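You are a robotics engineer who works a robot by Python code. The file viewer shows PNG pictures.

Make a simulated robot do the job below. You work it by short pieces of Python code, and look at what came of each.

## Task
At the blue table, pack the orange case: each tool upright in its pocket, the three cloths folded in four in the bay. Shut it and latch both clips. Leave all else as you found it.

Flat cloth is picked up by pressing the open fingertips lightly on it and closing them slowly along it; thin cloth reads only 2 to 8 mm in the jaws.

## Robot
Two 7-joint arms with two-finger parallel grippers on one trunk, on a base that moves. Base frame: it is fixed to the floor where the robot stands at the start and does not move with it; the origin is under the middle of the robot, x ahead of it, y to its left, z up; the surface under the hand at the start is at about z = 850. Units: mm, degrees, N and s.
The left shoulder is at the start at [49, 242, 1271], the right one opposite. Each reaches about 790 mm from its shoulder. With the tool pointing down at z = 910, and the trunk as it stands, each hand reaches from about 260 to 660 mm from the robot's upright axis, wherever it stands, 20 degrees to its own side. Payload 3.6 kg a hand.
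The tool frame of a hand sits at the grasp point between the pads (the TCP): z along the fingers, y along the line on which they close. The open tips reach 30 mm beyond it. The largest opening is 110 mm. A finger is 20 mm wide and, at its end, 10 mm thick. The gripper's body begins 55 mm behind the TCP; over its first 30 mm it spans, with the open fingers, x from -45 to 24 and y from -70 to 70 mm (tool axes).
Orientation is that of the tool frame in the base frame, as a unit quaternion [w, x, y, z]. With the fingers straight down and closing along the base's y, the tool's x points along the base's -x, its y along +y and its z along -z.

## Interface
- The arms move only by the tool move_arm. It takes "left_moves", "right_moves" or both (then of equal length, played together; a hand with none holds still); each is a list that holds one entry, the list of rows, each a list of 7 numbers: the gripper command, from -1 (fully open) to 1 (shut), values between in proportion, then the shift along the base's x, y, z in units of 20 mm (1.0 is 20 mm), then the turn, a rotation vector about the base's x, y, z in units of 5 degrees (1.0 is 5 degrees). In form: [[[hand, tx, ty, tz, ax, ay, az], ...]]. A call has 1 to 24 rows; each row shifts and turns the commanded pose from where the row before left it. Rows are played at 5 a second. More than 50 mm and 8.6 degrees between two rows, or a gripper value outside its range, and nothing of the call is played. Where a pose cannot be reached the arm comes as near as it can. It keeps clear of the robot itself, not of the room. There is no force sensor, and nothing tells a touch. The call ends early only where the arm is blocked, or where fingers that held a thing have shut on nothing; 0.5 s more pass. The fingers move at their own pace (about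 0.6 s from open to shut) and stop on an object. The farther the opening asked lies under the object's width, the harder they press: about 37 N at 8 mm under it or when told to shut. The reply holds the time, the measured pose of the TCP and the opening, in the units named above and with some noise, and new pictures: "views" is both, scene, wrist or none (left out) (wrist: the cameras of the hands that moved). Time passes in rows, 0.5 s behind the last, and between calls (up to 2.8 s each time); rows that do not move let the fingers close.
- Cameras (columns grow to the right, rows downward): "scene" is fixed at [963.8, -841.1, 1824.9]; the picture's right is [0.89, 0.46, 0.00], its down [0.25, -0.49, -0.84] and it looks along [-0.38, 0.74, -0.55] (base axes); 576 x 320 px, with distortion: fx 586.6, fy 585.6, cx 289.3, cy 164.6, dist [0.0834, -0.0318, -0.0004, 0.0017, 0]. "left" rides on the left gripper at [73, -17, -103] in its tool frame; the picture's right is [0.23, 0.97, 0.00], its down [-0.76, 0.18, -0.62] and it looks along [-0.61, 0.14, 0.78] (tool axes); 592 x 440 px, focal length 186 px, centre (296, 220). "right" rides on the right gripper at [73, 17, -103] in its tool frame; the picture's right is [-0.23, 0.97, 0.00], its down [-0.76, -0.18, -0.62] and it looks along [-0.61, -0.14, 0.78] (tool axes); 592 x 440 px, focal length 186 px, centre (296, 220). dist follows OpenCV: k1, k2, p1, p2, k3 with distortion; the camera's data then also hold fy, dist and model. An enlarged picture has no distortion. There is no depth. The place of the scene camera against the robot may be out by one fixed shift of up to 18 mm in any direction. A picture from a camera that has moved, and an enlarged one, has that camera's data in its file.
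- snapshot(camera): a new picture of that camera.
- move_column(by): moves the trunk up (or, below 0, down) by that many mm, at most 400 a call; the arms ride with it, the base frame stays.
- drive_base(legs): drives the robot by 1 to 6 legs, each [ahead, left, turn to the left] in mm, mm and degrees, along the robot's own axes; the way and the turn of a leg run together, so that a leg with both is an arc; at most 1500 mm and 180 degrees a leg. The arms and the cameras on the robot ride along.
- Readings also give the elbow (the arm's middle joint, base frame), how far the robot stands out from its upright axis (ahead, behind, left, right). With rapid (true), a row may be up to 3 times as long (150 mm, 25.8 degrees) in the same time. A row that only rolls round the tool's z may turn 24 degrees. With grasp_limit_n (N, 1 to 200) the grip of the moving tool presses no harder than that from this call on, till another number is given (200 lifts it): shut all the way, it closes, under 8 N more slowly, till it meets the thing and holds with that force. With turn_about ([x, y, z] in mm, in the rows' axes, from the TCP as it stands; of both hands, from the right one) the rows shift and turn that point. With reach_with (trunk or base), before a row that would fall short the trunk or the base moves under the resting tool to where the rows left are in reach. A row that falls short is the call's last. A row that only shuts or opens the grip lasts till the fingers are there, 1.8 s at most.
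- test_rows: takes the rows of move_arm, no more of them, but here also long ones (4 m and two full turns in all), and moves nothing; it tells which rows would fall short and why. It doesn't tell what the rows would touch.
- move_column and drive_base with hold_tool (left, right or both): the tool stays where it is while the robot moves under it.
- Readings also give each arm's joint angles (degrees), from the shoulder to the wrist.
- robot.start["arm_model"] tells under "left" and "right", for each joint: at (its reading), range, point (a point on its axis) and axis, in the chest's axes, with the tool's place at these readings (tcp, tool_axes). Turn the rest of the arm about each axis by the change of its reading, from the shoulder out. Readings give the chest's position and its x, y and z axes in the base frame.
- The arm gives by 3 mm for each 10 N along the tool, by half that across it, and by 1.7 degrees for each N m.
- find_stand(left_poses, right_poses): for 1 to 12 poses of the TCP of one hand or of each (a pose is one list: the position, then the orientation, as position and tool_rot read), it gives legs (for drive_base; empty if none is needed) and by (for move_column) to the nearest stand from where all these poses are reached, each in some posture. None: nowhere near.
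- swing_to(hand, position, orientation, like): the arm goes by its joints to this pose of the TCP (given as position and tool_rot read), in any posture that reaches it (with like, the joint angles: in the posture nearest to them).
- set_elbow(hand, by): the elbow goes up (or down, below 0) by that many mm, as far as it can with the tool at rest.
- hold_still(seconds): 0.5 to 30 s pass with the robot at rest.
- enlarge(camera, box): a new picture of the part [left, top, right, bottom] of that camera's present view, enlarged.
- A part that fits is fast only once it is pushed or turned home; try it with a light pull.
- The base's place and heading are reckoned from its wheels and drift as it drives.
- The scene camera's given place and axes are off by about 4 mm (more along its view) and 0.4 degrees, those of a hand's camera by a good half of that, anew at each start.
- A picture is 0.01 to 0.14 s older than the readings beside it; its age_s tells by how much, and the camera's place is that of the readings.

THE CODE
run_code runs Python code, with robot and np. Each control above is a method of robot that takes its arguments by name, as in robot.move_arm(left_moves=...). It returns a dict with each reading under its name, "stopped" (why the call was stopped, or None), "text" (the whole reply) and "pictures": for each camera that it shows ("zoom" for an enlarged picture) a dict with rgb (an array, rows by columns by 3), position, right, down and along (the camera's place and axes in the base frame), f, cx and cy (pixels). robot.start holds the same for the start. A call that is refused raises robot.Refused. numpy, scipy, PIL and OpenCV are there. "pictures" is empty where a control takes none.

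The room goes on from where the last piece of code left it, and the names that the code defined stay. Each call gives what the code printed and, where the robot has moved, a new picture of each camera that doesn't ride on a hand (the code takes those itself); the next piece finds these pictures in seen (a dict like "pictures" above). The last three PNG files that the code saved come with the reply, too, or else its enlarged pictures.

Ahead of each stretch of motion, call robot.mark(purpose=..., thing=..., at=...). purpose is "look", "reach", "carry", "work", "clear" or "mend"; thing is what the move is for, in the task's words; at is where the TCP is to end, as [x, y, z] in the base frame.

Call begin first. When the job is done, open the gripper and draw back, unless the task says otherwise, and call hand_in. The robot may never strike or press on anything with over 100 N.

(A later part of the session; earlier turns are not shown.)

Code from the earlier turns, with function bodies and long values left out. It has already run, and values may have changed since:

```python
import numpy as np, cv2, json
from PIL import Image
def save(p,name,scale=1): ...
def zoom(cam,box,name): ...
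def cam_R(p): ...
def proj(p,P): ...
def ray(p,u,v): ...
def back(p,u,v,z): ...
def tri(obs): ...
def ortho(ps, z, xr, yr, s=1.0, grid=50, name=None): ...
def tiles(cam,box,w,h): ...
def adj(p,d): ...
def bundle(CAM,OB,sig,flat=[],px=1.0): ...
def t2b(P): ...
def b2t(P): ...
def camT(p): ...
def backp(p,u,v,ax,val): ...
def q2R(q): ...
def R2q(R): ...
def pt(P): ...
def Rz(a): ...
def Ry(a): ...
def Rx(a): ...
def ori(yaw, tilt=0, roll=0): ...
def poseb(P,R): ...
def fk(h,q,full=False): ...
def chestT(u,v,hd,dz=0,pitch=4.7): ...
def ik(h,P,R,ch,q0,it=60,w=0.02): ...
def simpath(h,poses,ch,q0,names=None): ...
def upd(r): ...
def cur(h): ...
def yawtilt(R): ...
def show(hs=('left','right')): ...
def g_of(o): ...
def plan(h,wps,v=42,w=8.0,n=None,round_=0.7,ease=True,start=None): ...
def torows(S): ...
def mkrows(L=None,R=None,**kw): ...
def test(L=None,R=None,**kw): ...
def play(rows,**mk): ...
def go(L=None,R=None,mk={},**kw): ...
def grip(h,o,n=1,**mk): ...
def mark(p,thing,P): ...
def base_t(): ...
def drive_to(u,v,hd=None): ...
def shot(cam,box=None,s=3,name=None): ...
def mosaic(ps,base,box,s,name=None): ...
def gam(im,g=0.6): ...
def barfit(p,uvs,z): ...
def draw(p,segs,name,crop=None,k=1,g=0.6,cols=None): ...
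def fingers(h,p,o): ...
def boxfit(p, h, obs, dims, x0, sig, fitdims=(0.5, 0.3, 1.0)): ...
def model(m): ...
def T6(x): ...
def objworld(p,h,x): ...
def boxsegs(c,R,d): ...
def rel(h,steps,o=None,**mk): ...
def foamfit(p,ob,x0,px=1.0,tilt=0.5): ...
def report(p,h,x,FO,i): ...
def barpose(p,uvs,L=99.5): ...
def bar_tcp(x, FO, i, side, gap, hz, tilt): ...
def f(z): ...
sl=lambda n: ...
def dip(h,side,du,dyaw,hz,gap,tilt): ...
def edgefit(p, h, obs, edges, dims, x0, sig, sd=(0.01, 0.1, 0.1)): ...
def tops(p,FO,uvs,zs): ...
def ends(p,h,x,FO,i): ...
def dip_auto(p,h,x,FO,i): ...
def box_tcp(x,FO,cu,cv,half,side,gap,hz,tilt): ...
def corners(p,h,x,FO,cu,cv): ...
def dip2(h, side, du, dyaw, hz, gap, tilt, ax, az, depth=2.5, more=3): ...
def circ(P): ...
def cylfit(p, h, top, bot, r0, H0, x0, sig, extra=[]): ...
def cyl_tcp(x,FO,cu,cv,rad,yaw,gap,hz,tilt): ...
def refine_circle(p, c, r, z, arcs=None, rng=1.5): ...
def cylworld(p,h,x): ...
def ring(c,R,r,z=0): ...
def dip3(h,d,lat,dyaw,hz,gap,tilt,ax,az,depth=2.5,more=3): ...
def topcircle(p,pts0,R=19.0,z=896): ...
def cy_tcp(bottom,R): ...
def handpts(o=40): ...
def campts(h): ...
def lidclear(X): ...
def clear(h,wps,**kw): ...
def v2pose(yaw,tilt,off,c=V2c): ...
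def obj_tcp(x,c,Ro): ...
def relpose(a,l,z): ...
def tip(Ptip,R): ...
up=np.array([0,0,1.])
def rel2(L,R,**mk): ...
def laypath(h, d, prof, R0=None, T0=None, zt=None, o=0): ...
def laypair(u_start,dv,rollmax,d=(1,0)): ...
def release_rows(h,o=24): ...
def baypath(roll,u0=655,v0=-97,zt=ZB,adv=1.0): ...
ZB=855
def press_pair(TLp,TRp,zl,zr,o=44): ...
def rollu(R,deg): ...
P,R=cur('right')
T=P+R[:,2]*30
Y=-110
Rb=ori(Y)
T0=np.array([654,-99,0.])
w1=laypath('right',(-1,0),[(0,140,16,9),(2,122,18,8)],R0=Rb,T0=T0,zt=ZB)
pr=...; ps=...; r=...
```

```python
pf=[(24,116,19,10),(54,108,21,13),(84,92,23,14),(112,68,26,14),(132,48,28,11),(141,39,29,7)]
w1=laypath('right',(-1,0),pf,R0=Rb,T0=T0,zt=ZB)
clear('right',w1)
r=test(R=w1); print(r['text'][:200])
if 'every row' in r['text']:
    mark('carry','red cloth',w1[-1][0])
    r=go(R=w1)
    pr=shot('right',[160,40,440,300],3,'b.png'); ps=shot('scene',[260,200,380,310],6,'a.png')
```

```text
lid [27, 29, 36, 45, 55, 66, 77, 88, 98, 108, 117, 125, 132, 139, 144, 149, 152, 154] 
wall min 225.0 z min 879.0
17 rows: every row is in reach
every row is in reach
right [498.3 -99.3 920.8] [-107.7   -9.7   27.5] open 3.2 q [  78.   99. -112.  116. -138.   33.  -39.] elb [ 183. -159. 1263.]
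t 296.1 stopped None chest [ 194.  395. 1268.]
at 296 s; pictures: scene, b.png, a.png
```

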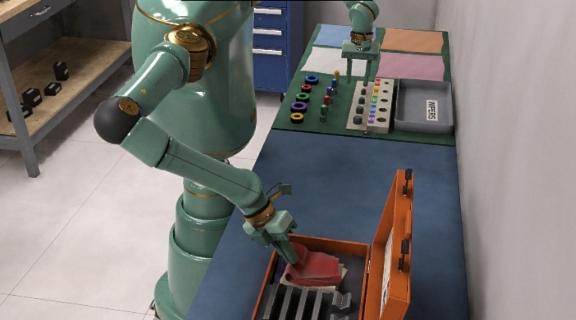

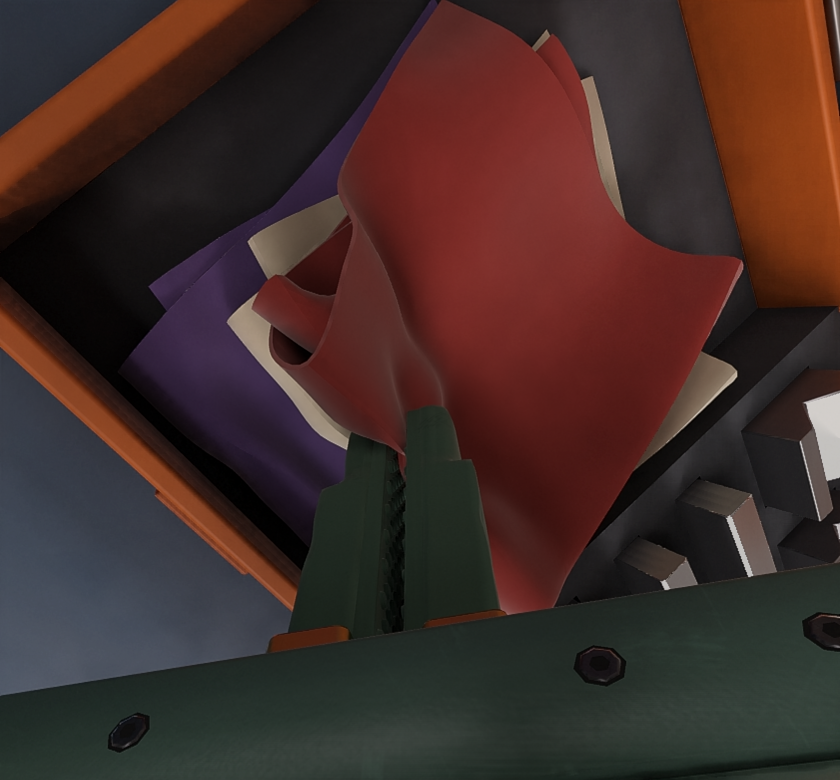

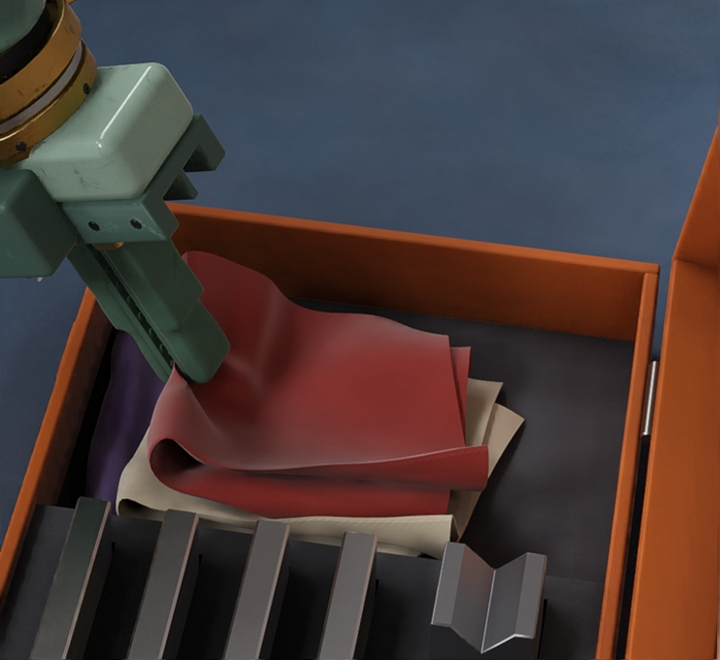

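```python
mark('clear','red cloth',(500,-80,1020))
rows=[(0,0,1,0,0,0,15),(0,0,2,0,0,0,22),(-2,0,4,0,0,0,22),(-4,0,9,0,0,0,22),(-5,0,12,0,2,0,22),(-2,2,20,0,6,0,28),(2,6,24,0,8,0,36),(6,8,18,0,7,0,44),(4,4,8,0,4,0,44)]
r=rel('right',rows)
pr=shot('right',[140,20,460,300],3,'b.png'); ps=shot('scene',[260,200,380,310],6,'a.png')
```

```text
right [ 496.7  -79.  1019.8] [-110.1   -0.7    1.8] open 44.0 q [  77.   94.  -84.  116. -122.   92.  -75.] elb [ 218. -160. 1267.]
t 298.6 stopped None chest [ 194.  395. 1268.]
at 299 s; pictures: scene, b.png, a.png
```

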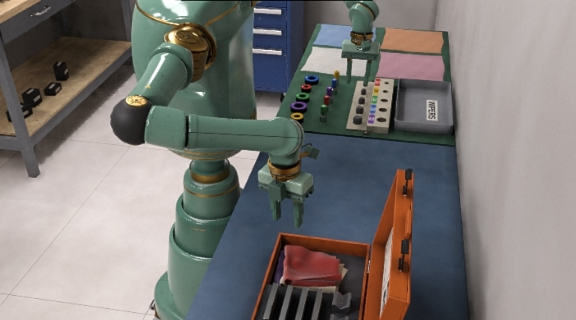

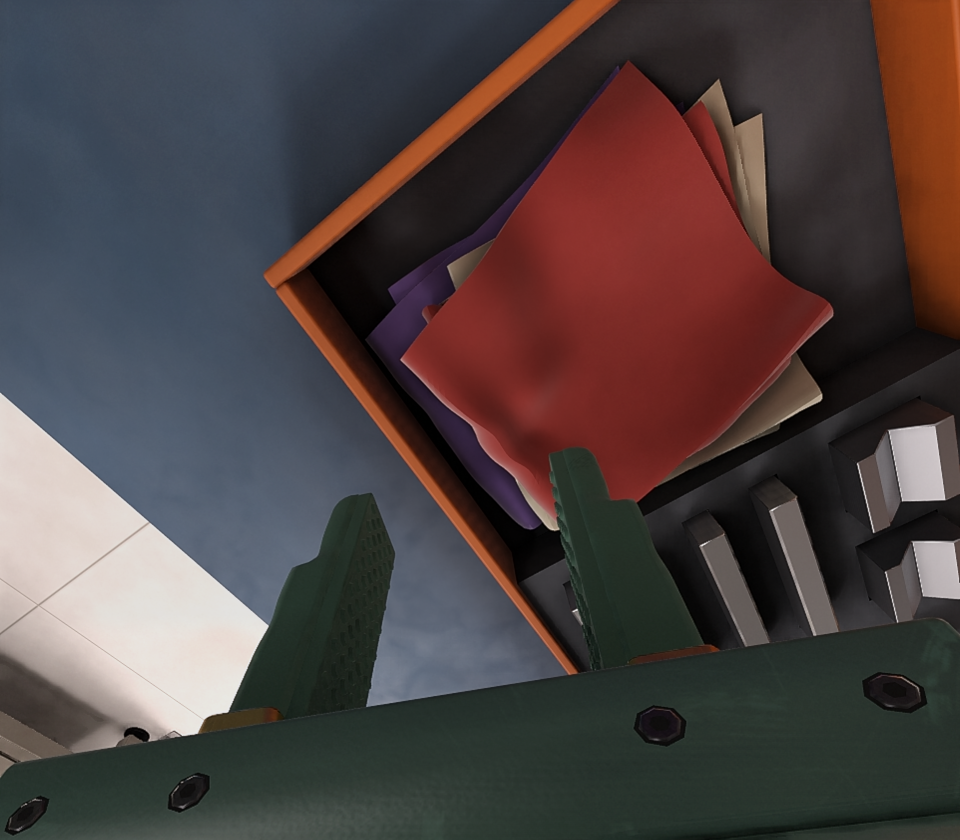

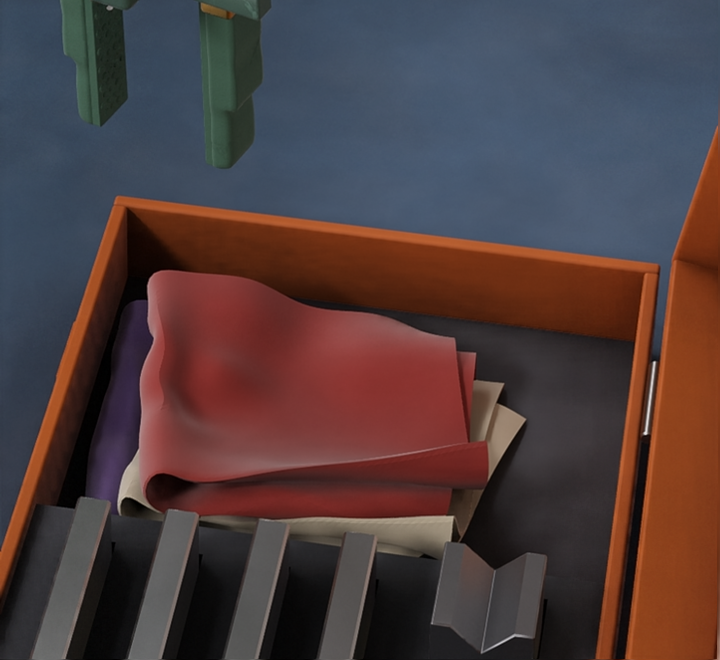

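```python
for n,(a,b),(c,d) in [('top corner',(628,62),(455,337)),('2nd',(702,102),(475,353)),('crease corner',(830,303),(486,442)),('crease corner low',(832,316),(487,483)),('front left',(402,357),(151,273)),('case corner',(264,274),(117,197)),('cream',(719,79),(503,382)),('cream2',(762,114),(526,419))]:
    X,e=tri([(pr,a,b),(ps,c,d)]); print(n,X.round(),np.round(e,1))
o=ortho(pr,885,(450,700),(-200,0),3,25,'c.png')
```

```text
top corner [604. -26. 863.] [0.8 0.8]
2nd [616. -48. 878.] [0.7 0.7]
crease corner [ 628. -123.  904.] [0.7 0.7]
crease corner low [ 631. -133.  894.] [1.6 1.6]
front left [488. -53. 901.] [1. 1.]
case corner [463.  -4. 896.] [0.6 0.6]
cream [627. -47. 864.] [0.7 0.7]
cream2 [638. -65. 863.] [0.4 0.4]
at 299 s; pictures: c.png
```

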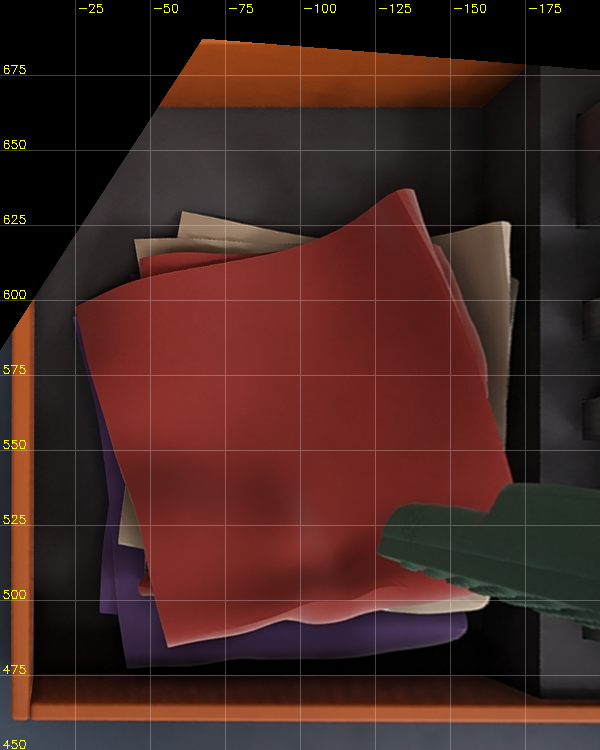

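```python
ps=shot('scene',[360,160,440,320],6,None)
Image.fromarray(gam(ps['rgb'],0.7) if True else ps['rgb']).resize((720,1440),Image.LANCZOS).save('a.png')
pr=shot('right',None,2,'b.png')
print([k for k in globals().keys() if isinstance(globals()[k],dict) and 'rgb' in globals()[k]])
```

```text
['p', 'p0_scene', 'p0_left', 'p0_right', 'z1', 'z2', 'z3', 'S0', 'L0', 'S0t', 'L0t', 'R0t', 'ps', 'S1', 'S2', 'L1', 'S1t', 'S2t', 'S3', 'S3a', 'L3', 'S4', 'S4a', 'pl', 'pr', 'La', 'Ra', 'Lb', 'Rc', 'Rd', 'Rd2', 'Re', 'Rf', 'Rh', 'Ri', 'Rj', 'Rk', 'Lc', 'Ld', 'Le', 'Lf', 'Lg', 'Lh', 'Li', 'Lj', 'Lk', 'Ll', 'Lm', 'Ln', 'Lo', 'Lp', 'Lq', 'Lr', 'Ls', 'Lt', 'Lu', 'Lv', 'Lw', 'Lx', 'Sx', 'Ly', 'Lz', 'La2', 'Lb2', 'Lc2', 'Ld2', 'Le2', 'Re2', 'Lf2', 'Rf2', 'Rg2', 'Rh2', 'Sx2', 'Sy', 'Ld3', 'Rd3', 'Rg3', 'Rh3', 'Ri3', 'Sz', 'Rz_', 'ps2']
at 299 s; pictures: a.png, b.png
```

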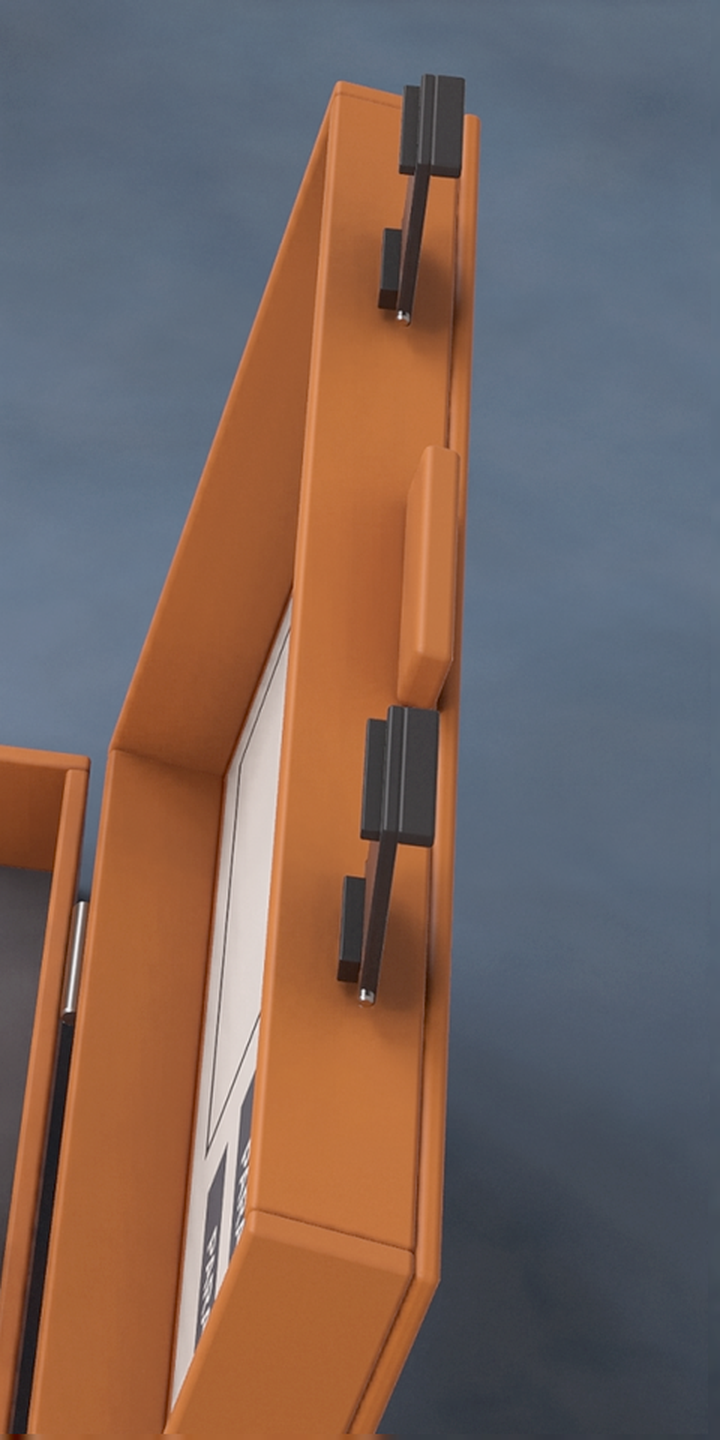

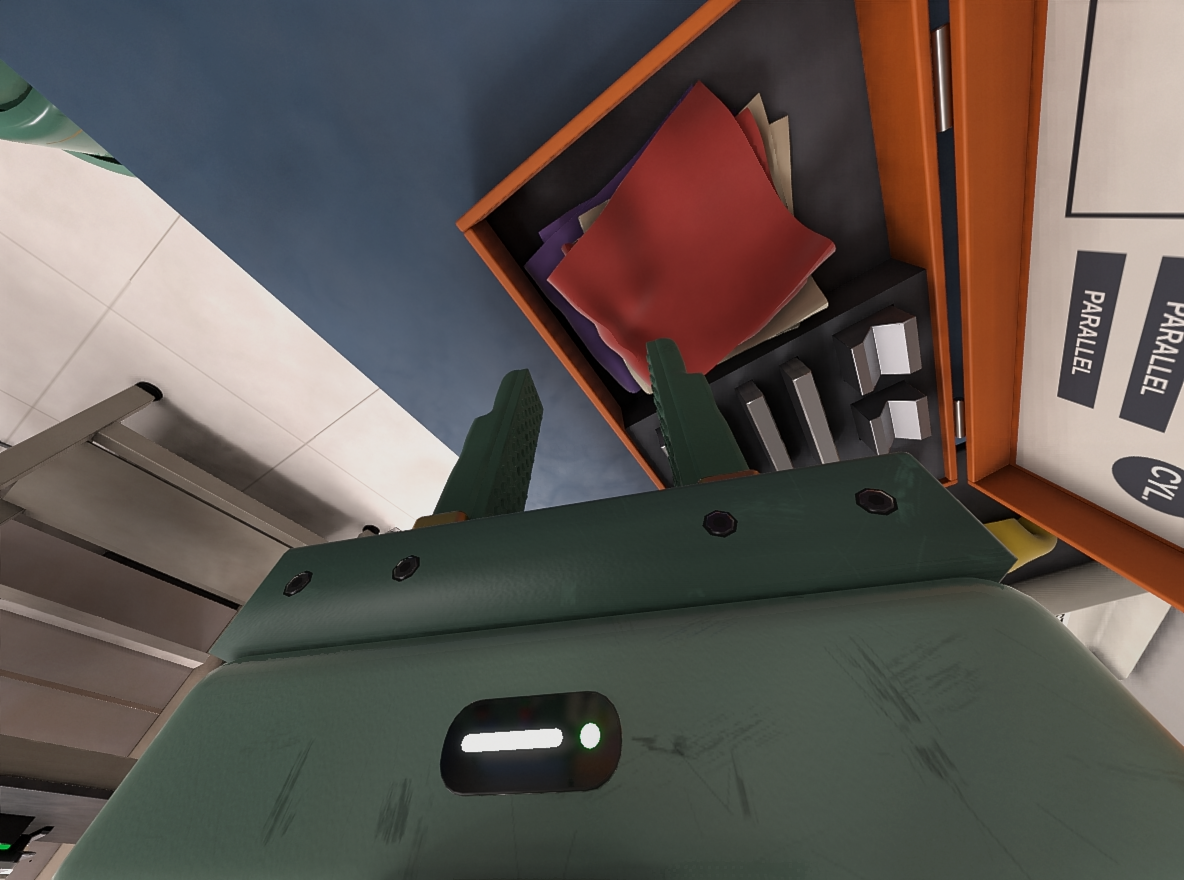

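```python
k=1/1.5
def S(a,b): return (ps,a*k,b*k)
# hinge & case corners by both cameras
for n,(a,b),(c,d) in [('hinge pin L, left end',(940,25),(82,902)),('hinge pin L, right end',(944,130),(68,1018)),('back left case corner',None or (0,0),(0,0))][:2]:
    X,e=tri([(pr,a,b),S(c,d)]); print(n,X.round(1),np.round(e,1))
print('case corners hand', back(pr,457,224,898).round(1), back(pr,957,484,898).round(1), 'lid back right rim', back(pr,968,482,899).round(1))
for vv in (-383,-388):
    print(vv,'rim',backp(*S(250,1212),1,vv).round(1),'plate inner',backp(*S(413,1252),1,vv).round(1),'top',backp(*S(440,1283),1,vv).round(1))
for vv in (-4,-9):
    print(vv,'rim',backp(*S(337,82),1,vv).round(1),'top',backp(*S(480,116),1,vv).round(1),'lid back-left rim',backp(*S(109,748),1,vv).round(1),'case back-left',backp(*S(90,757),1,vv).round(1))
print(robot.hold_still.__doc__)
```

```text
hinge pin L, left end [685.  -64.1 900.3] [0.3 0.3]
hinge pin L, right end [ 685.3 -104.7  898.8] [0.5 0.5]
case corners hand [464.8  -5.4 898. ] [ 682.8 -388.4  898. ] lid back right rim [ 690.4 -389.6  899. ]
-383 rim [ 725.4 -383.  1122.1] plate inner [ 754.7 -383.  1117.9] top [ 760.3 -383.  1111.1]
-388 rim [ 725.2 -388.  1127.1] plate inner [ 754.4 -388.  1123. ] top [ 759.8 -388.  1116.3]
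-4 rim [ 724.7   -4.  1116.4] top [ 758.9   -4.  1111.1] lid back-left rim [686.8  -4.  900.3] case back-left [682.2  -4.  896.4]
-9 rim [ 724.6   -9.  1119.7] top [ 758.7   -9.  1114.4] lid back-left rim [686.9  -9.  904.6] case back-left [682.2  -9.  900.7]
None
at 299 s; pictures: none, as the robot has not moved
```

```python
HG=np.array([685.2,0,899.3]); TH0=100.3
def lidax(th):
    a=np.radians(th); return np.array([-np.cos(a),0,np.sin(a)]),np.array([np.sin(a),0,np.cos(a)])
def lidP(th,s,n,v):
    es,en=lidax(th); return HG+es*s+en*n+np.array([0,v,0])
def tolid(X,th=TH0):
    es,en=lidax(th); d=np.array(X)-HG; return np.array([d@es,d@en,X[1]])
def ray(p,a,b):
    X0=back(p,a,b,900.);X1=back(p,a,b,1100.); return X0,X1-X0
def on_s(p,a,b,s,th=TH0):
    X0,d=ray(p,a,b); es,en=lidax(th); t=(s-(X0-HG)@es)/(d@es); return tolid(X0+t*d,th)
def on_v(p,a,b,v,th=TH0): return tolid(backp(p,a,b,1,v),th)
for n,q in [('rim R',(250,1212)),('top R',(440,1283)),('rim L',(337,82)),('top L',(480,116)),('tab base R in',(398,703)),('tab base R out',(440,708)),('tab base L in',(407,505)),('pinR',(367,1000)),('pinL',(403,320)),('blockR',(338,980))]:
    print(n,on_s(*S(*q),224.6).round(1))
for vv in (-228,-232,-236):
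    print(vv,'tab top R',on_v(*S(415,660),vv).round(1),on_v(*S(452,662),vv).round(1),' L',on_v(*S(427,446),-393-vv).round(1),on_v(*S(460,452),-393-vv).round(1))
for vv in (-319,-322,-325):
    print(vv,'pin',on_v(*S(367,997),vv).round(1),'tip',on_v(*S(382,831),vv).round(1),on_v(*S(397,833),vv).round(1),'thumb',on_v(*S(433,840),vv).round(1),'hook',on_v(*S(362,836),vv).round(1))
```

```text
Traceback (most recent call last):
  File "code151", line 9, in ray
    X0=back(p,a,b,900.);X1=back(p,a,b,1100.); return X0,X1-X0
  File "code3", line 18, in back
    d=ray(p,u,v); o=p['position']; return o+d*(z-o[2])/d[2]
  File "code151", line 9, in ray
    X0=back(p,a,b,900.);X1=back(p,a,b,1100.); return X0,X1-X0
  File "code3", line 18, in back
    d=ray(p,u,v); o=p['position']; return o+d*(z-o[2])/d[2]
RecursionError: maximum recursion depth exceeded
at 299 s; pictures: none, as the robot has not moved
```

```python
import linecache
exec(''.join(linecache.getlines('code3')[10:16]))
def on_s(p,a,b,s,th=TH0):
    X0=p['position'];d=ray(p,a,b); es,en=lidax(th); t=(s-(X0-HG)@es)/(d@es); return tolid(X0+t*d,th)
def SP(a,b): return (ps,a/1.5,b/1.5)
for n,q in [('rim R',(250,1212)),('top R',(440,1283)),('rim L',(337,82)),('top L',(480,116)),('tab base R in',(398,703)),('tab base R out',(440,708)),('tab base L in',(407,505)),('pinR',(367,1000)),('pinL',(403,320)),('blockR',(338,980))]:
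    print(n,on_s(*SP(*q),224.6).round(1))
for vv in (-228,-232,-236):
    print(vv,'tab top R',on_v(*SP(415,660),vv).round(1),on_v(*SP(452,662),vv).round(1),' L',on_v(*SP(427,446),-393-vv).round(1),on_v(*SP(460,452),-393-vv).round(1))
for vv in (-319,-322,-325):
    print(vv,'pin',on_v(*SP(367,997),vv).round(1),'tip',on_v(*SP(382,831),vv).round(1),on_v(*SP(397,833),vv).round(1),'thumb',on_v(*SP(433,840),vv).round(1),'hook',on_v(*SP(362,836),vv).round(1))
print(LAST['text'] if 'LAST' in globals() else r['text'])
```

```text
rim R [ 2.246e+02  1.000e-01 -3.812e+02]
top R [ 224.6   35.2 -385.8]
rim L [224.6  -0.8 -10.1]
top L [224.6  33.9  -8.7]
tab base R in [ 224.6   21.9 -229.9]
tab base R out [ 224.6   30.6 -228. ]
tab base L in [ 224.6   21.5 -164.5]
pinR [ 224.6   19.1 -318.5]
pinL [224.6  18.3 -98.4]
blockR [ 224.6   13.3 -315.3]
-228 tab top R [ 235.    22.3 -228. ] [ 236.9   29.4 -228. ]  L [ 241.5   20.9 -165. ] [ 242.1   27.9 -165. ]
-232 tab top R [ 238.2   21.5 -232. ] [ 240.1   28.6 -232. ]  L [ 238.5   21.7 -161. ] [ 239.2   28.6 -161. ]
-236 tab top R [ 241.4   20.7 -236. ] [ 243.3   27.7 -236. ]  L [ 235.6   22.4 -157. ] [ 236.3   29.4 -157. ]
-319 pin [ 225.7   18.8 -319. ] tip [ 266.5    9.8 -319. ] [ 266.9   12.5 -319. ] thumb [ 267.6   19.2 -319. ] hook [ 264.     6.8 -319. ]
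-322 pin [ 228.5   18.1 -322. ] tip [ 269.     9.2 -322. ] [ 269.5   11.9 -322. ] thumb [ 270.1   18.5 -322. ] hook [ 266.6    6.1 -322. ]
-325 pin [ 231.2   17.5 -325. ] tip [ 271.6    8.6 -325. ] [ 272.    11.3 -325. ] thumb [ 272.7   17.8 -325. ] hook [ 269.1    5.5 -325. ]
t: 298.6
left_position: [400.9, 771.5, 1039.6]
left_tool_rot: [0.038, 0.797, -0.601, 0.046]
left_opening: 44.0
left_joint angles: [114.2, 51.4, -122.1, 111.4, -101.5, 76.5, -57.1]
left_elbow: [169.0, 947.1, 1323.0]
right_position: [499.1, 61.8, 1019.8]
right_tool_rot: [0.007, 0.731, 0.682, 0.015]
right_opening: 44.0
right_joint angles: [77.4, 93.5, -84.3, 116.0, -122.4, 92.3, -75.0]
right_elbow: [254.2, -93.1, 1267.0]
right joints allow a turn about the tool's z of: [240.0, -90.0]
trunk travel left (down, up): [-385.0, 378.0]
robot x, y, heading: [46.6, 425.5, 15.6]
stands out: [490.0, 290.0, 550.0, 620.0]
chest position: [76.5, 433.2, 1268.5]
chest axes: [[0.96, 0.2668, -0.0843], [-0.2678, 0.9635, 0.0001], [0.0813, 0.0225, 0.9964]]
at 299 s; pictures: none, as the robot has not moved
```

```python
VC=-196.5
def lidpose(th,t,s=234.0,n=25.5,dtip=4.0,v=None):
    R=ori(-180,-t); C=lidP(th,s,n,VC if v is None else v); return C-R[:,2]*(30-dtip),R
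for t0,t1 in [(10,75),(15,75),(20,75),(25,70)]:
    P0,R0=lidpose(TH0,t0)
    w=[((560,-150,1190),ori(-150,-t0),95),(P0-R0[:,2]*50,R0,95),(P0,R0,95)]+[lidpose(th,t0+(t1-t0)*(TH0-th)/TH0)+(95,) for th in np.linspace(90,0,7)]
    r=test(R=w,n=24); print(t0,t1,r['text'][:400])
```

```text
24 rows: right hand would fall short: row 11 (row 11: the arm is stretched; short by 8.0 mm and 1.0 degrees; another posture of the arm reaches the last pose; with reach_with the robot looks for a place from which the rows are in reach)
10 75 right hand would fall short: row 11 (row 11: the arm is stretched; short by 8.0 mm and 1.0 degrees; another posture of the arm reaches the last pose; with reach_with the robot looks for a place from which the rows are in reach)
24 rows: every row is in reach
15 75 every row is in reach
24 rows: every row is in reach
20 75 every row is in reach
24 rows: every row is in reach
25 70 every row is in reach
at 299 s; pictures: scene
```

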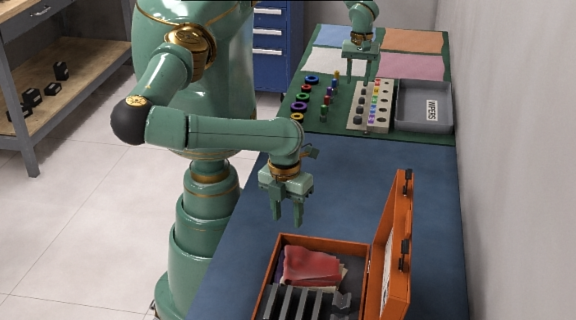

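```python
t0,t1=18,72
P0,R0=lidpose(TH0,t0)
arc=[lidpose(th,t0+(t1-t0)*(TH0-th)/TH0)+(95,) for th in np.linspace(90,0,7)]
PIN=lidP(0,228,18,0)
def clippose(al,t,v,r=30,off=5):
    a=np.radians(al); e=np.array([-np.sin(a),0,-np.cos(a)]); nrm=np.array([-np.cos(a),0,np.sin(a)])
    R=ori(-180,-t); T=PIN+e*r+nrm*off; T[1]=v; return T-R[:,2]*30,R
w=[((560,-150,1190),ori(-150,-t0),95),(P0-R0[:,2]*50,R0,95),(P0,R0,95)]+arc
for v in (-89,-304):
    w2=w+[(arc[-1][0]+(-40,0,30),arc[-1][1],95),(clippose(80,35,v)[0]+up*25,ori(-180,-35),0)]+[clippose(al,35+(80-al)*0.35,v)+(0,) for al in (80,50,25,0)]
    r=test(R=w2,n=24)
ch=chestT(r) if False else None
```

```text
24 rows: every row is in reach
24 rows: every row is in reach
at 299 s; pictures: scene
```

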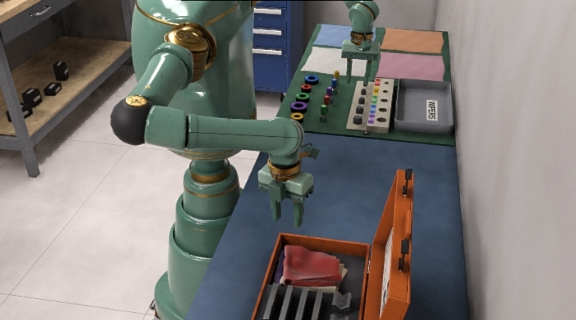

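```python
Ppre=P0-R0[:,2]*38
w=[((530,-130,1130),ori(-140,-6),70),((630,-192,1205),ori(-175,-15),95),(Ppre,R0,95,28)]
clear('right',w); print(Ppre,P0)
r=test(R=w)
if 'every row' in r['text']:
    mark('reach','lid: tab',P0)
    r=go(R=w)
    pr=shot('right',[130,60,470,300],3,'b.png'); ps=shot('scene',[350,130,450,290],5,'a.png')
```

```text
lid [161, 160, 158, 157, 157, 151, 136, 121, 107, 96, 80, 59, 44, 34, 32] 
wall min 123.0 z min 989.0
[ 732.35169916 -196.5        1185.83725943] [ 744.09434495 -196.5        1149.69711181]
14 rows: every row is in reach
right [ 733.  -196.5 1185. ] [ 1.799e+02 -1.760e+01  1.000e-01] open 96.0 q [ 100.   52.  -73.   36. -135.  107.  -52.] elb [ 418.  -79. 1299.]
t 302.1 stopped None chest [ 193.  395. 1272.]
at 302 s; pictures: scene, b.png, a.png
```

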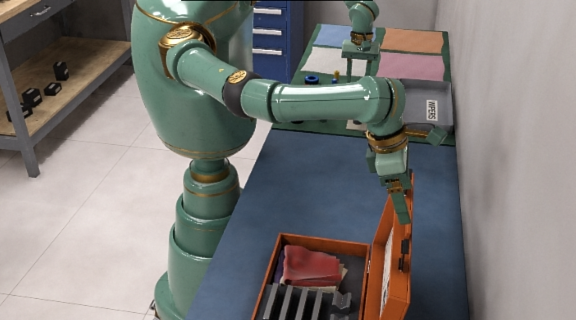

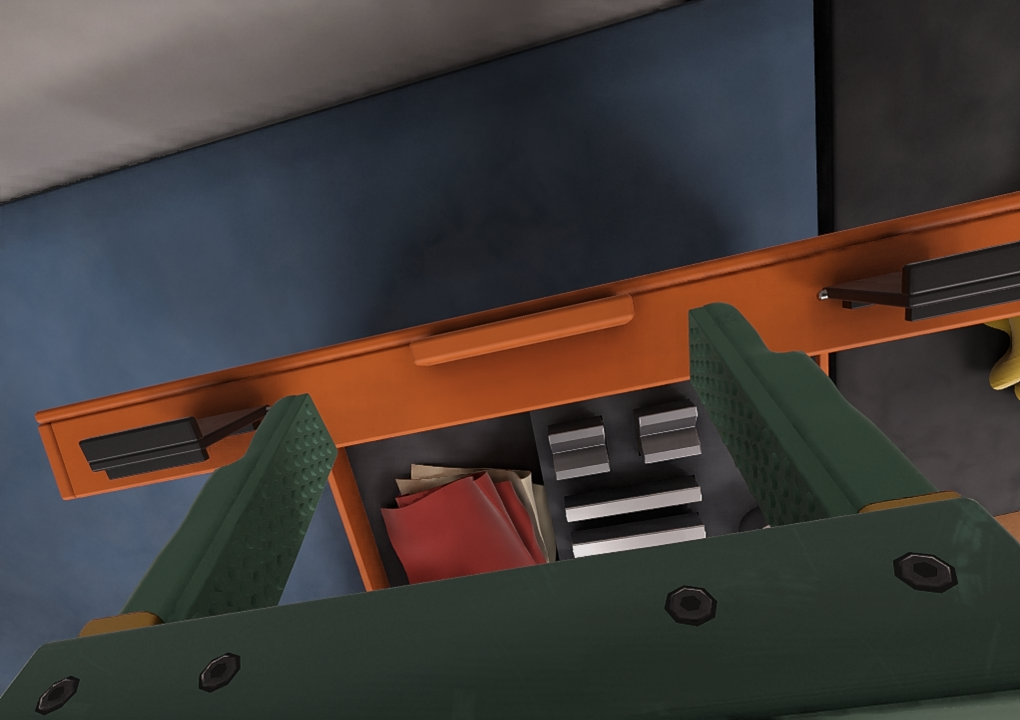

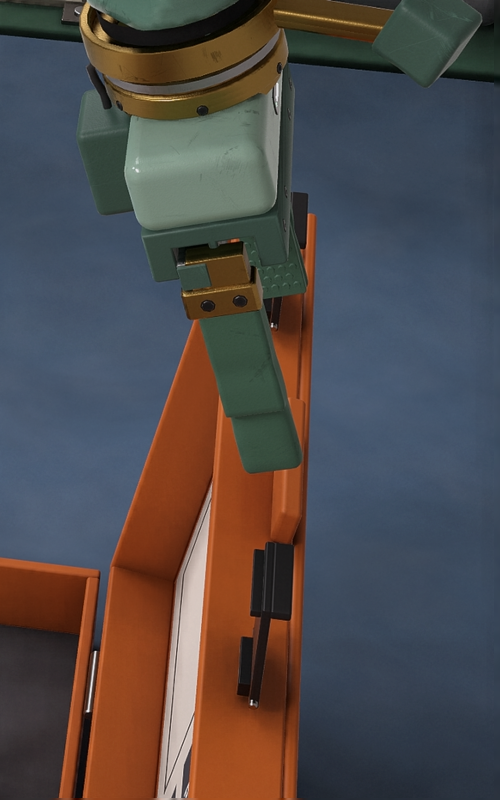

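```python
pr6=shot('right',[250,135,420,200],6,'b.png'); ps6=shot('scene',[385,195,425,280],6,None)
Image.fromarray(gam(ps6['rgb'],0.7)).resize((480,1020),Image.LANCZOS).save('a.png')
prf=shot('right',None,2,'c.png')
P,R=cur('right')
for sx in (-10,10):
  for sy in (-58,-48,48,58):
    X=P+R@np.array([sx,sy,30.]); print(sx,sy,X.round(1),(proj(ps6,X)[0]*2).round(),proj(pr,X)[0].round())
```

```text
-10 -58 [ 732.7 -138.5 1153.2] [186. -36.] [315. 461.]
-10 -48 [ 732.7 -148.5 1153.3] [183.   0.] [346. 454.]
-10 48 [ 732.4 -244.5 1153.5] [155. 377.] [679. 389.]
-10 58 [ 732.3 -254.5 1153.5] [151. 419.] [717. 381.]
10 -58 [ 751.8 -138.6 1159.3] [310. -53.] [284. 404.]
10 -48 [ 751.7 -148.6 1159.3] [308. -17.] [317. 396.]
10 48 [ 751.4 -244.6 1159.6] [289. 361.] [676. 319.]
10 58 [ 751.4 -254.6 1159.6] [287. 404.] [717. 310.]
at 302 s; pictures: b.png, a.png, c.png
```

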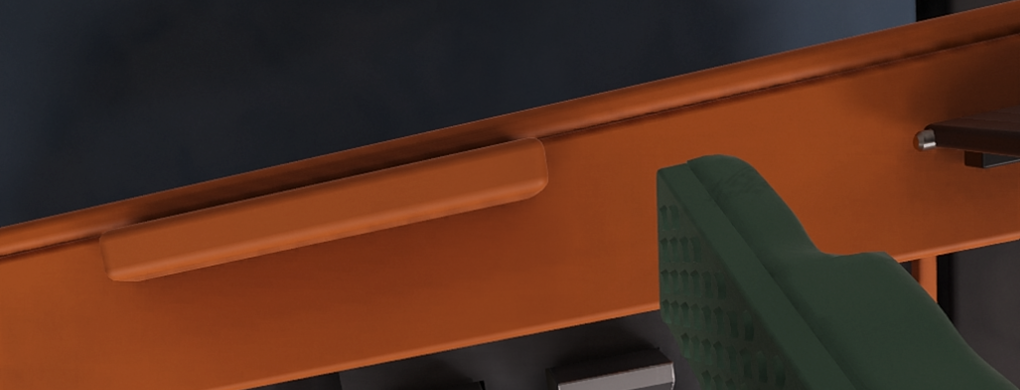

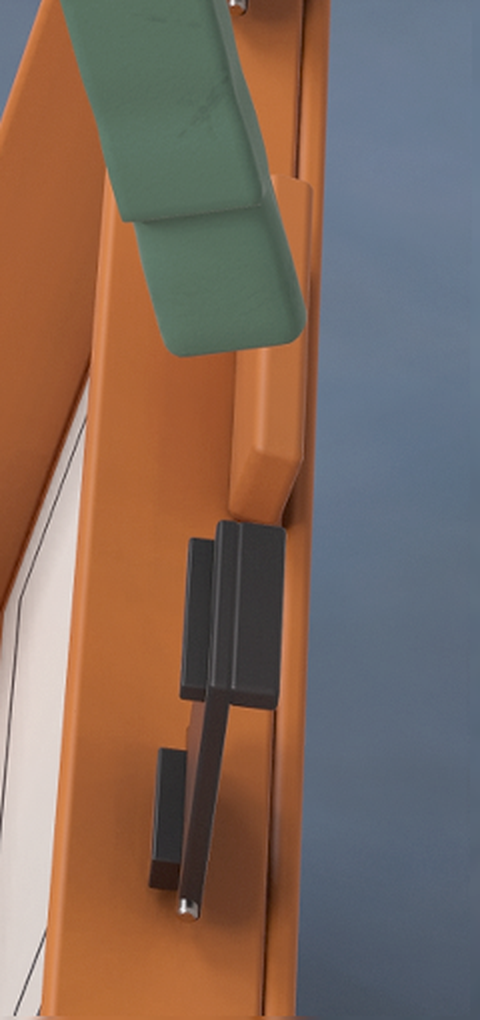

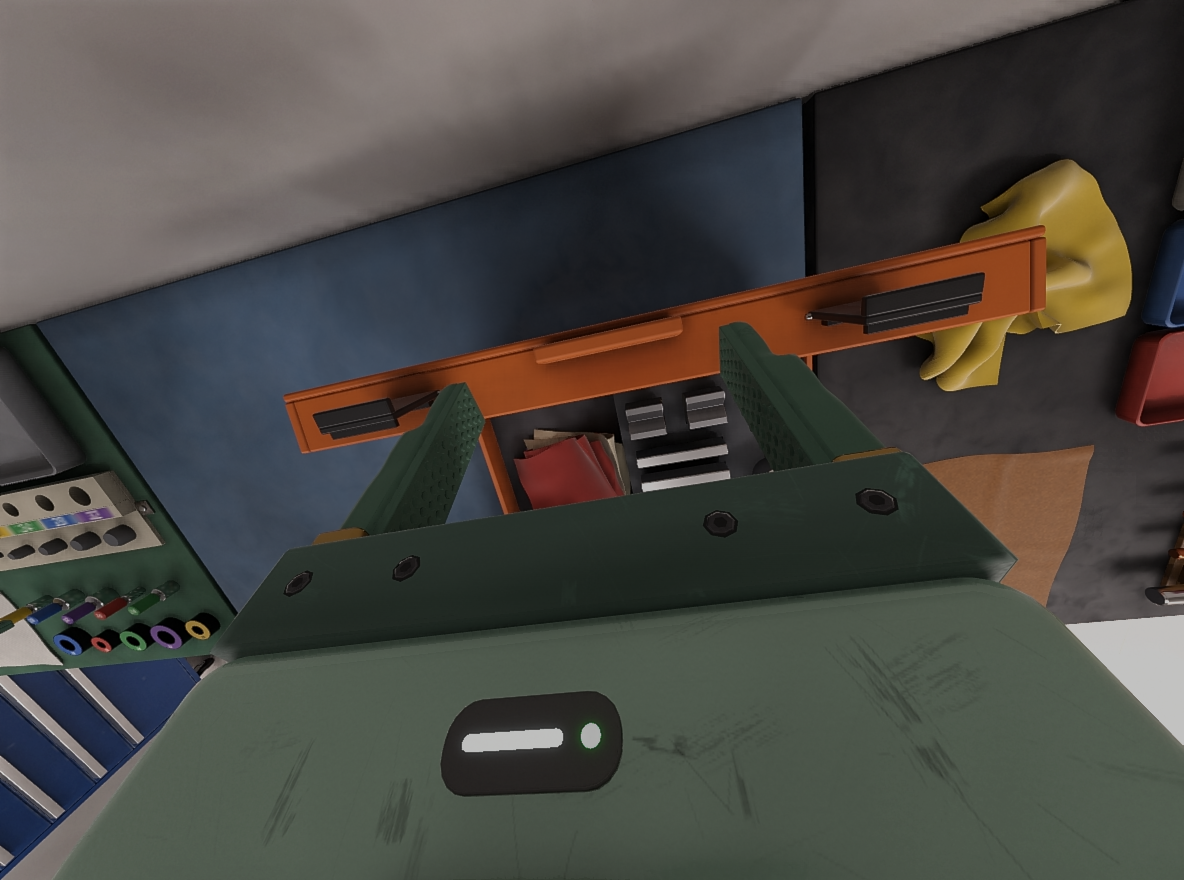

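```python
def S6(a,b): return (ps6,a/2,b/2)
for n,o1,o2 in [('tab R out',(pr6,543,140),S6(303,460)),('tab R in',(pr6,548,190),S6(252,455)),('tab L out',(pr6,100,235),S6(312,183)),('clipR tip inner end thumb',(prf,862,296),S6(287,527)),('clipR outer thumb',(prf,984,273),S6(279,697)),('finger in corner',(pr6,657,170),S6(305,300))]:
    X,e=tri([o1,o2]); print(n,X.round(1),tolid(X).round(1),np.round(e,1))
for s in (221,224.6,228,231):
    a=on_s(prf,284,396,s);b=on_s(prf,1046,227,s);c=on_s(prf,302,453,s);d=on_s(prf,1045,309,s)
    print(s,a.round(1),b.round(1),c.round(1),d.round(1),'width',round(a[2]-b[2],1),round(c[2]-d[2],1))
for s in (236,239,242):
    print(s,[on_s(pr6,*q,s).round(1) for q in [(100,235),(110,281),(543,139),(548,192)]])
print('V-block far tops', back(pr,548,428,913).round(1), back(pr,697,407,913).round(1))
```

```text
tab R out [ 756.7 -238.1 1135.8] [ 245.5   28.  -238.1] [0.8 0.8]
tab R in [ 749.4 -237.9 1135.3] [ 243.7   21.  -237.9] [1. 1.]
tab L out [ 756.9 -171.9 1137.4] [ 247.    27.9 -171.9] [1.6 1.6]
clipR tip inner end thumb [ 752.6 -292.3 1167.7] [ 276.2   18.3 -292.3] [1.1 1.1]
clipR outer thumb [ 752.  -328.5 1168. ] [ 276.3   17.7 -328.5] [0.6 0.6]
finger in corner [ 753.4 -244.9 1171.3] [ 279.8   18.5 -244.9] [1. 1.]
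221 [221.   37.1 -16.9] [ 221.    34.  -398.7] [221.    3.3 -15.7] [ 221.    -0.5 -398.3] width 381.8 382.6
224.6 [224.6  36.7 -20.5] [ 224.6   33.6 -395.2] [224.6   3.5 -19.4] [ 2.246e+02 -2.000e-01 -3.948e+02] width 374.7 375.5
228 [228.   36.2 -24. ] [ 228.    33.2 -392. ] [228.    3.6 -22.8] [ 228.    -0.  -391.6] width 368.0 368.8
231 [231.   35.9 -27. ] [ 231.    32.9 -389.1] [231.    3.8 -25.9] [ 2.310e+02  2.000e-01 -3.887e+02] width 362.1 362.9
236 [array([ 236. ,   30.6, -169.4]), array([ 236. ,   23.3, -169.3]), array([ 236. ,   29.9, -239.6]), array([ 236. ,   22.1, -239.1])]
239 [array([ 239. ,   30.3, -170.1]), array([ 239. ,   23.1, -170.1]), array([ 239. ,   29.6, -239.2]), array([ 239. ,   22. , -238.6])]
242 [array([ 242. ,   30. , -170.9]), array([ 242. ,   22.9, -170.8]), array([ 242. ,   29.3, -238.7]), array([ 242. ,   21.8, -238.2])]
V-block far tops [ 660.8 -199.5  913. ] [ 654.7 -304.8  913. ]
at 302 s; pictures: none, as the robot has not moved
```

```python
OFF=np.array([-0.4,0,-4.0])
def lidp(th,t,v,s=233.4,n=26.2):
    P,R=lidpose(th,t,s=s,n=n,v=v); return P+OFF,R
Pg,Rg=lidp(TH0,t0,-203.6); print(Pg)
w=[(Pg-Rg[:,2]*14,Rg,90,14),(Pg,Rg,84,7)]
r=test(R=w)
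if 'every row' in r['text']:
    r=go(R=w)
    pr6=shot('right',[230,135,370,230],6,'b.png'); ps6=shot('scene',[385,195,425,280],6,None)
    Image.fromarray(gam(ps6['rgb'],0.7)).resize((480,1020),Image.LANCZOS).save('a.png')
```

```text
[ 744.27578315 -203.6        1144.98161924]
6 rows: every row is in reach
right [ 743.9 -203.9 1145.1] [-1.798e+02 -1.830e+01 -1.000e-01] open 84.0 q [  96.   50.  -70.   29. -132.  100.  -54.] elb [ 431.  -68. 1284.]
t 303.5 stopped None chest [ 193.  395. 1272.]
at 303 s; pictures: scene, b.png, a.png
```

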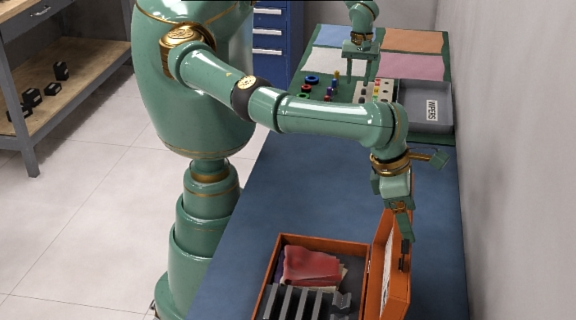

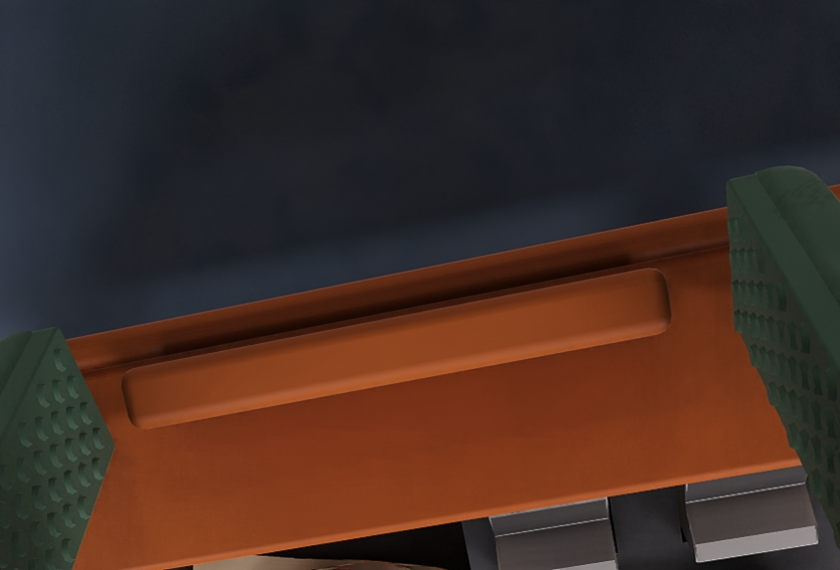

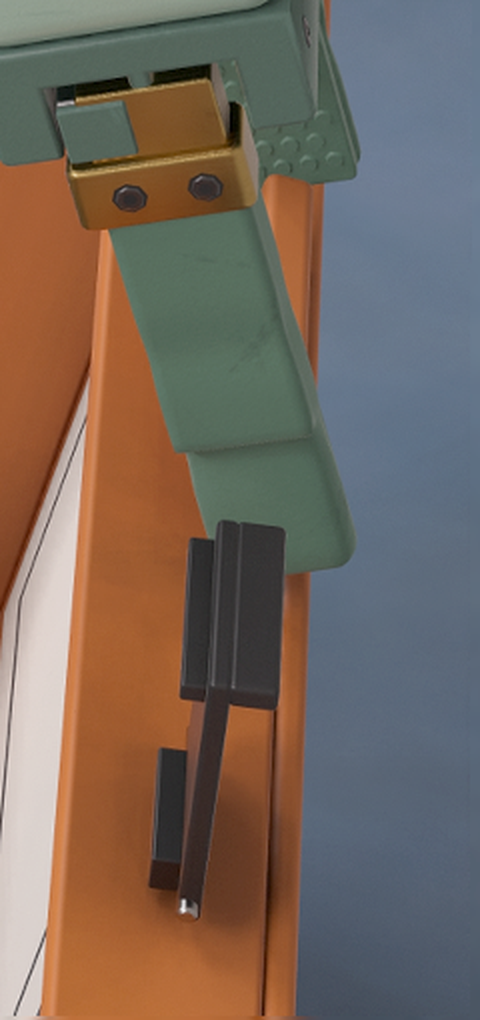

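```python
r=rel('right',[(0,0,0,0,0,0,0)],grasp_limit_n=20)
pr6=shot('right',[230,135,370,230],6,'b.png'); ps6=shot('scene',[385,195,425,280],6,None)
Image.fromarray(gam(ps6['rgb'],0.7)).resize((480,1020),Image.LANCZOS).save('a.png')
```

```text
right [ 744.4 -202.9 1144.8] [-1.798e+02 -1.830e+01 -1.000e-01] open 69.6 q [  96.   49.  -70.   29. -132.  100.  -54.] elb [ 432.  -68. 1284.]
t 304.4 stopped None chest [ 193.  395. 1272.]
at 304 s; pictures: scene, b.png, a.png
```

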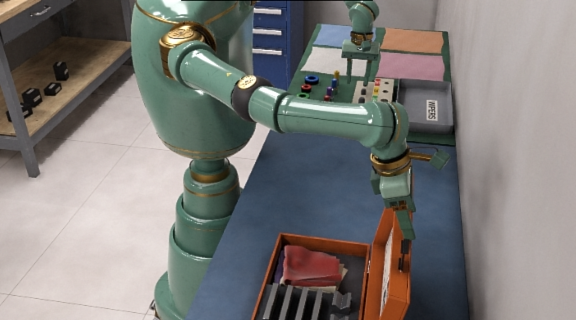

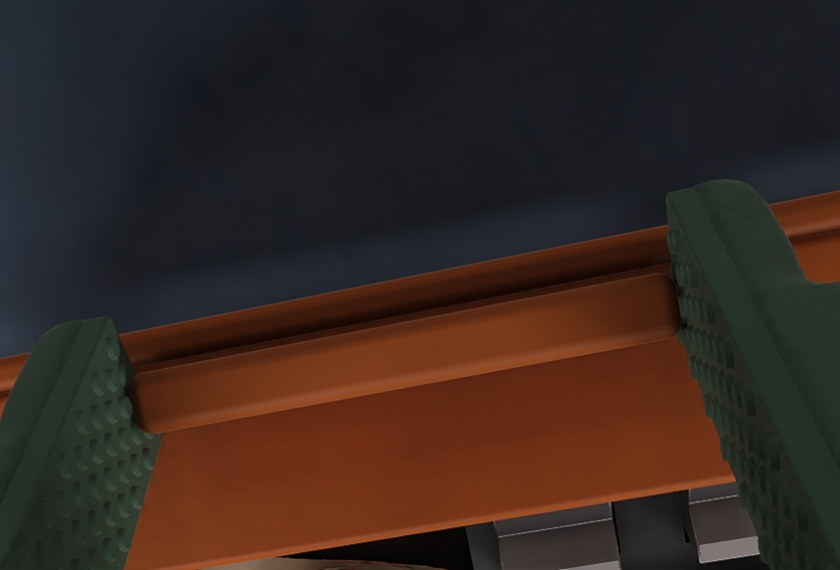

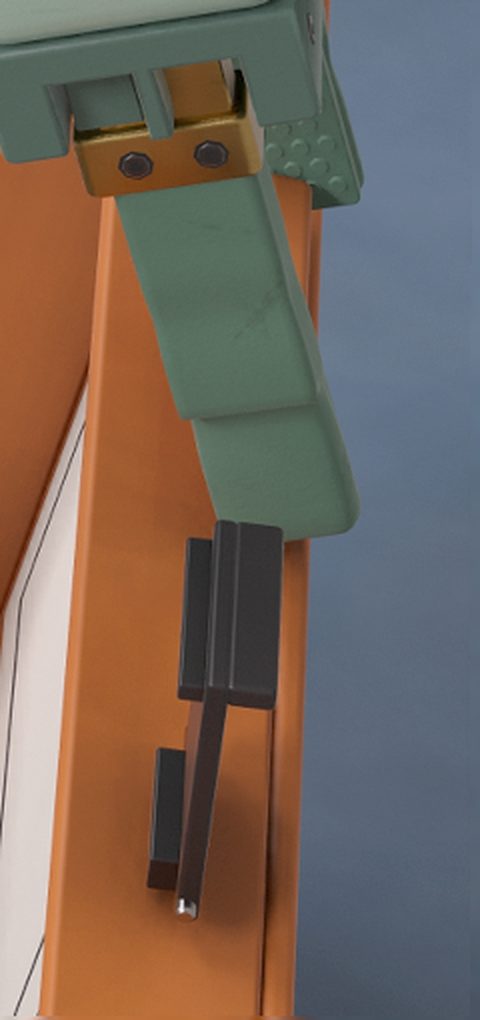

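```python
def tt(th): return t0+(t1-t0)*(TH0-th)/TH0
VEND=-200.0
def vv_(th): return -203.3+(VEND+203.3)*(TH0-th)/TH0
CMD=(Pg,Rg)
def arcgo(ths,f):
    global CMD
    Sx_=[(CMD[0],CMD[1],0)]+[f(th)+(0,) for th in ths]
    rows=torows(Sx_)
    r=robot.test_rows(right_moves=[rows]); print(r['text'])
    if 'every row' in r['text']:
        r=play({'right':rows}); CMD=Sx_[-1][:2]; show(['right']); print('cmd',CMD[0].round(1),'dev',(cur('right')[0]-CMD[0]).round(1))
    return r
mark('work','lid: shut it',lidp(0,t1,VEND)[0])
r=arcgo([99,96.5,92.5,88,83,78,73,68,63,59,56,55],lambda th: lidp(th,tt(th),vv_(th)))
pr6=shot('right',[130,110,480,260],3,'b.png'); ps6=shot('scene',[270,160,420,320],5,'a.png')
```

```text
every row is in reach
right [ 555.7 -197.5 1120.5] [-179.2  -42.5    0.5] open 70.0 q [ 70. 108. -75. 104. -91.  44. -18.] elb [ 145. -151. 1308.]
t 307.2 stopped None chest [ 193.  397. 1272.]
cmd [ 554.9 -201.8 1120.7] dev [ 0.9  4.4 -0.2]
at 307 s; pictures: scene, b.png, a.png
```

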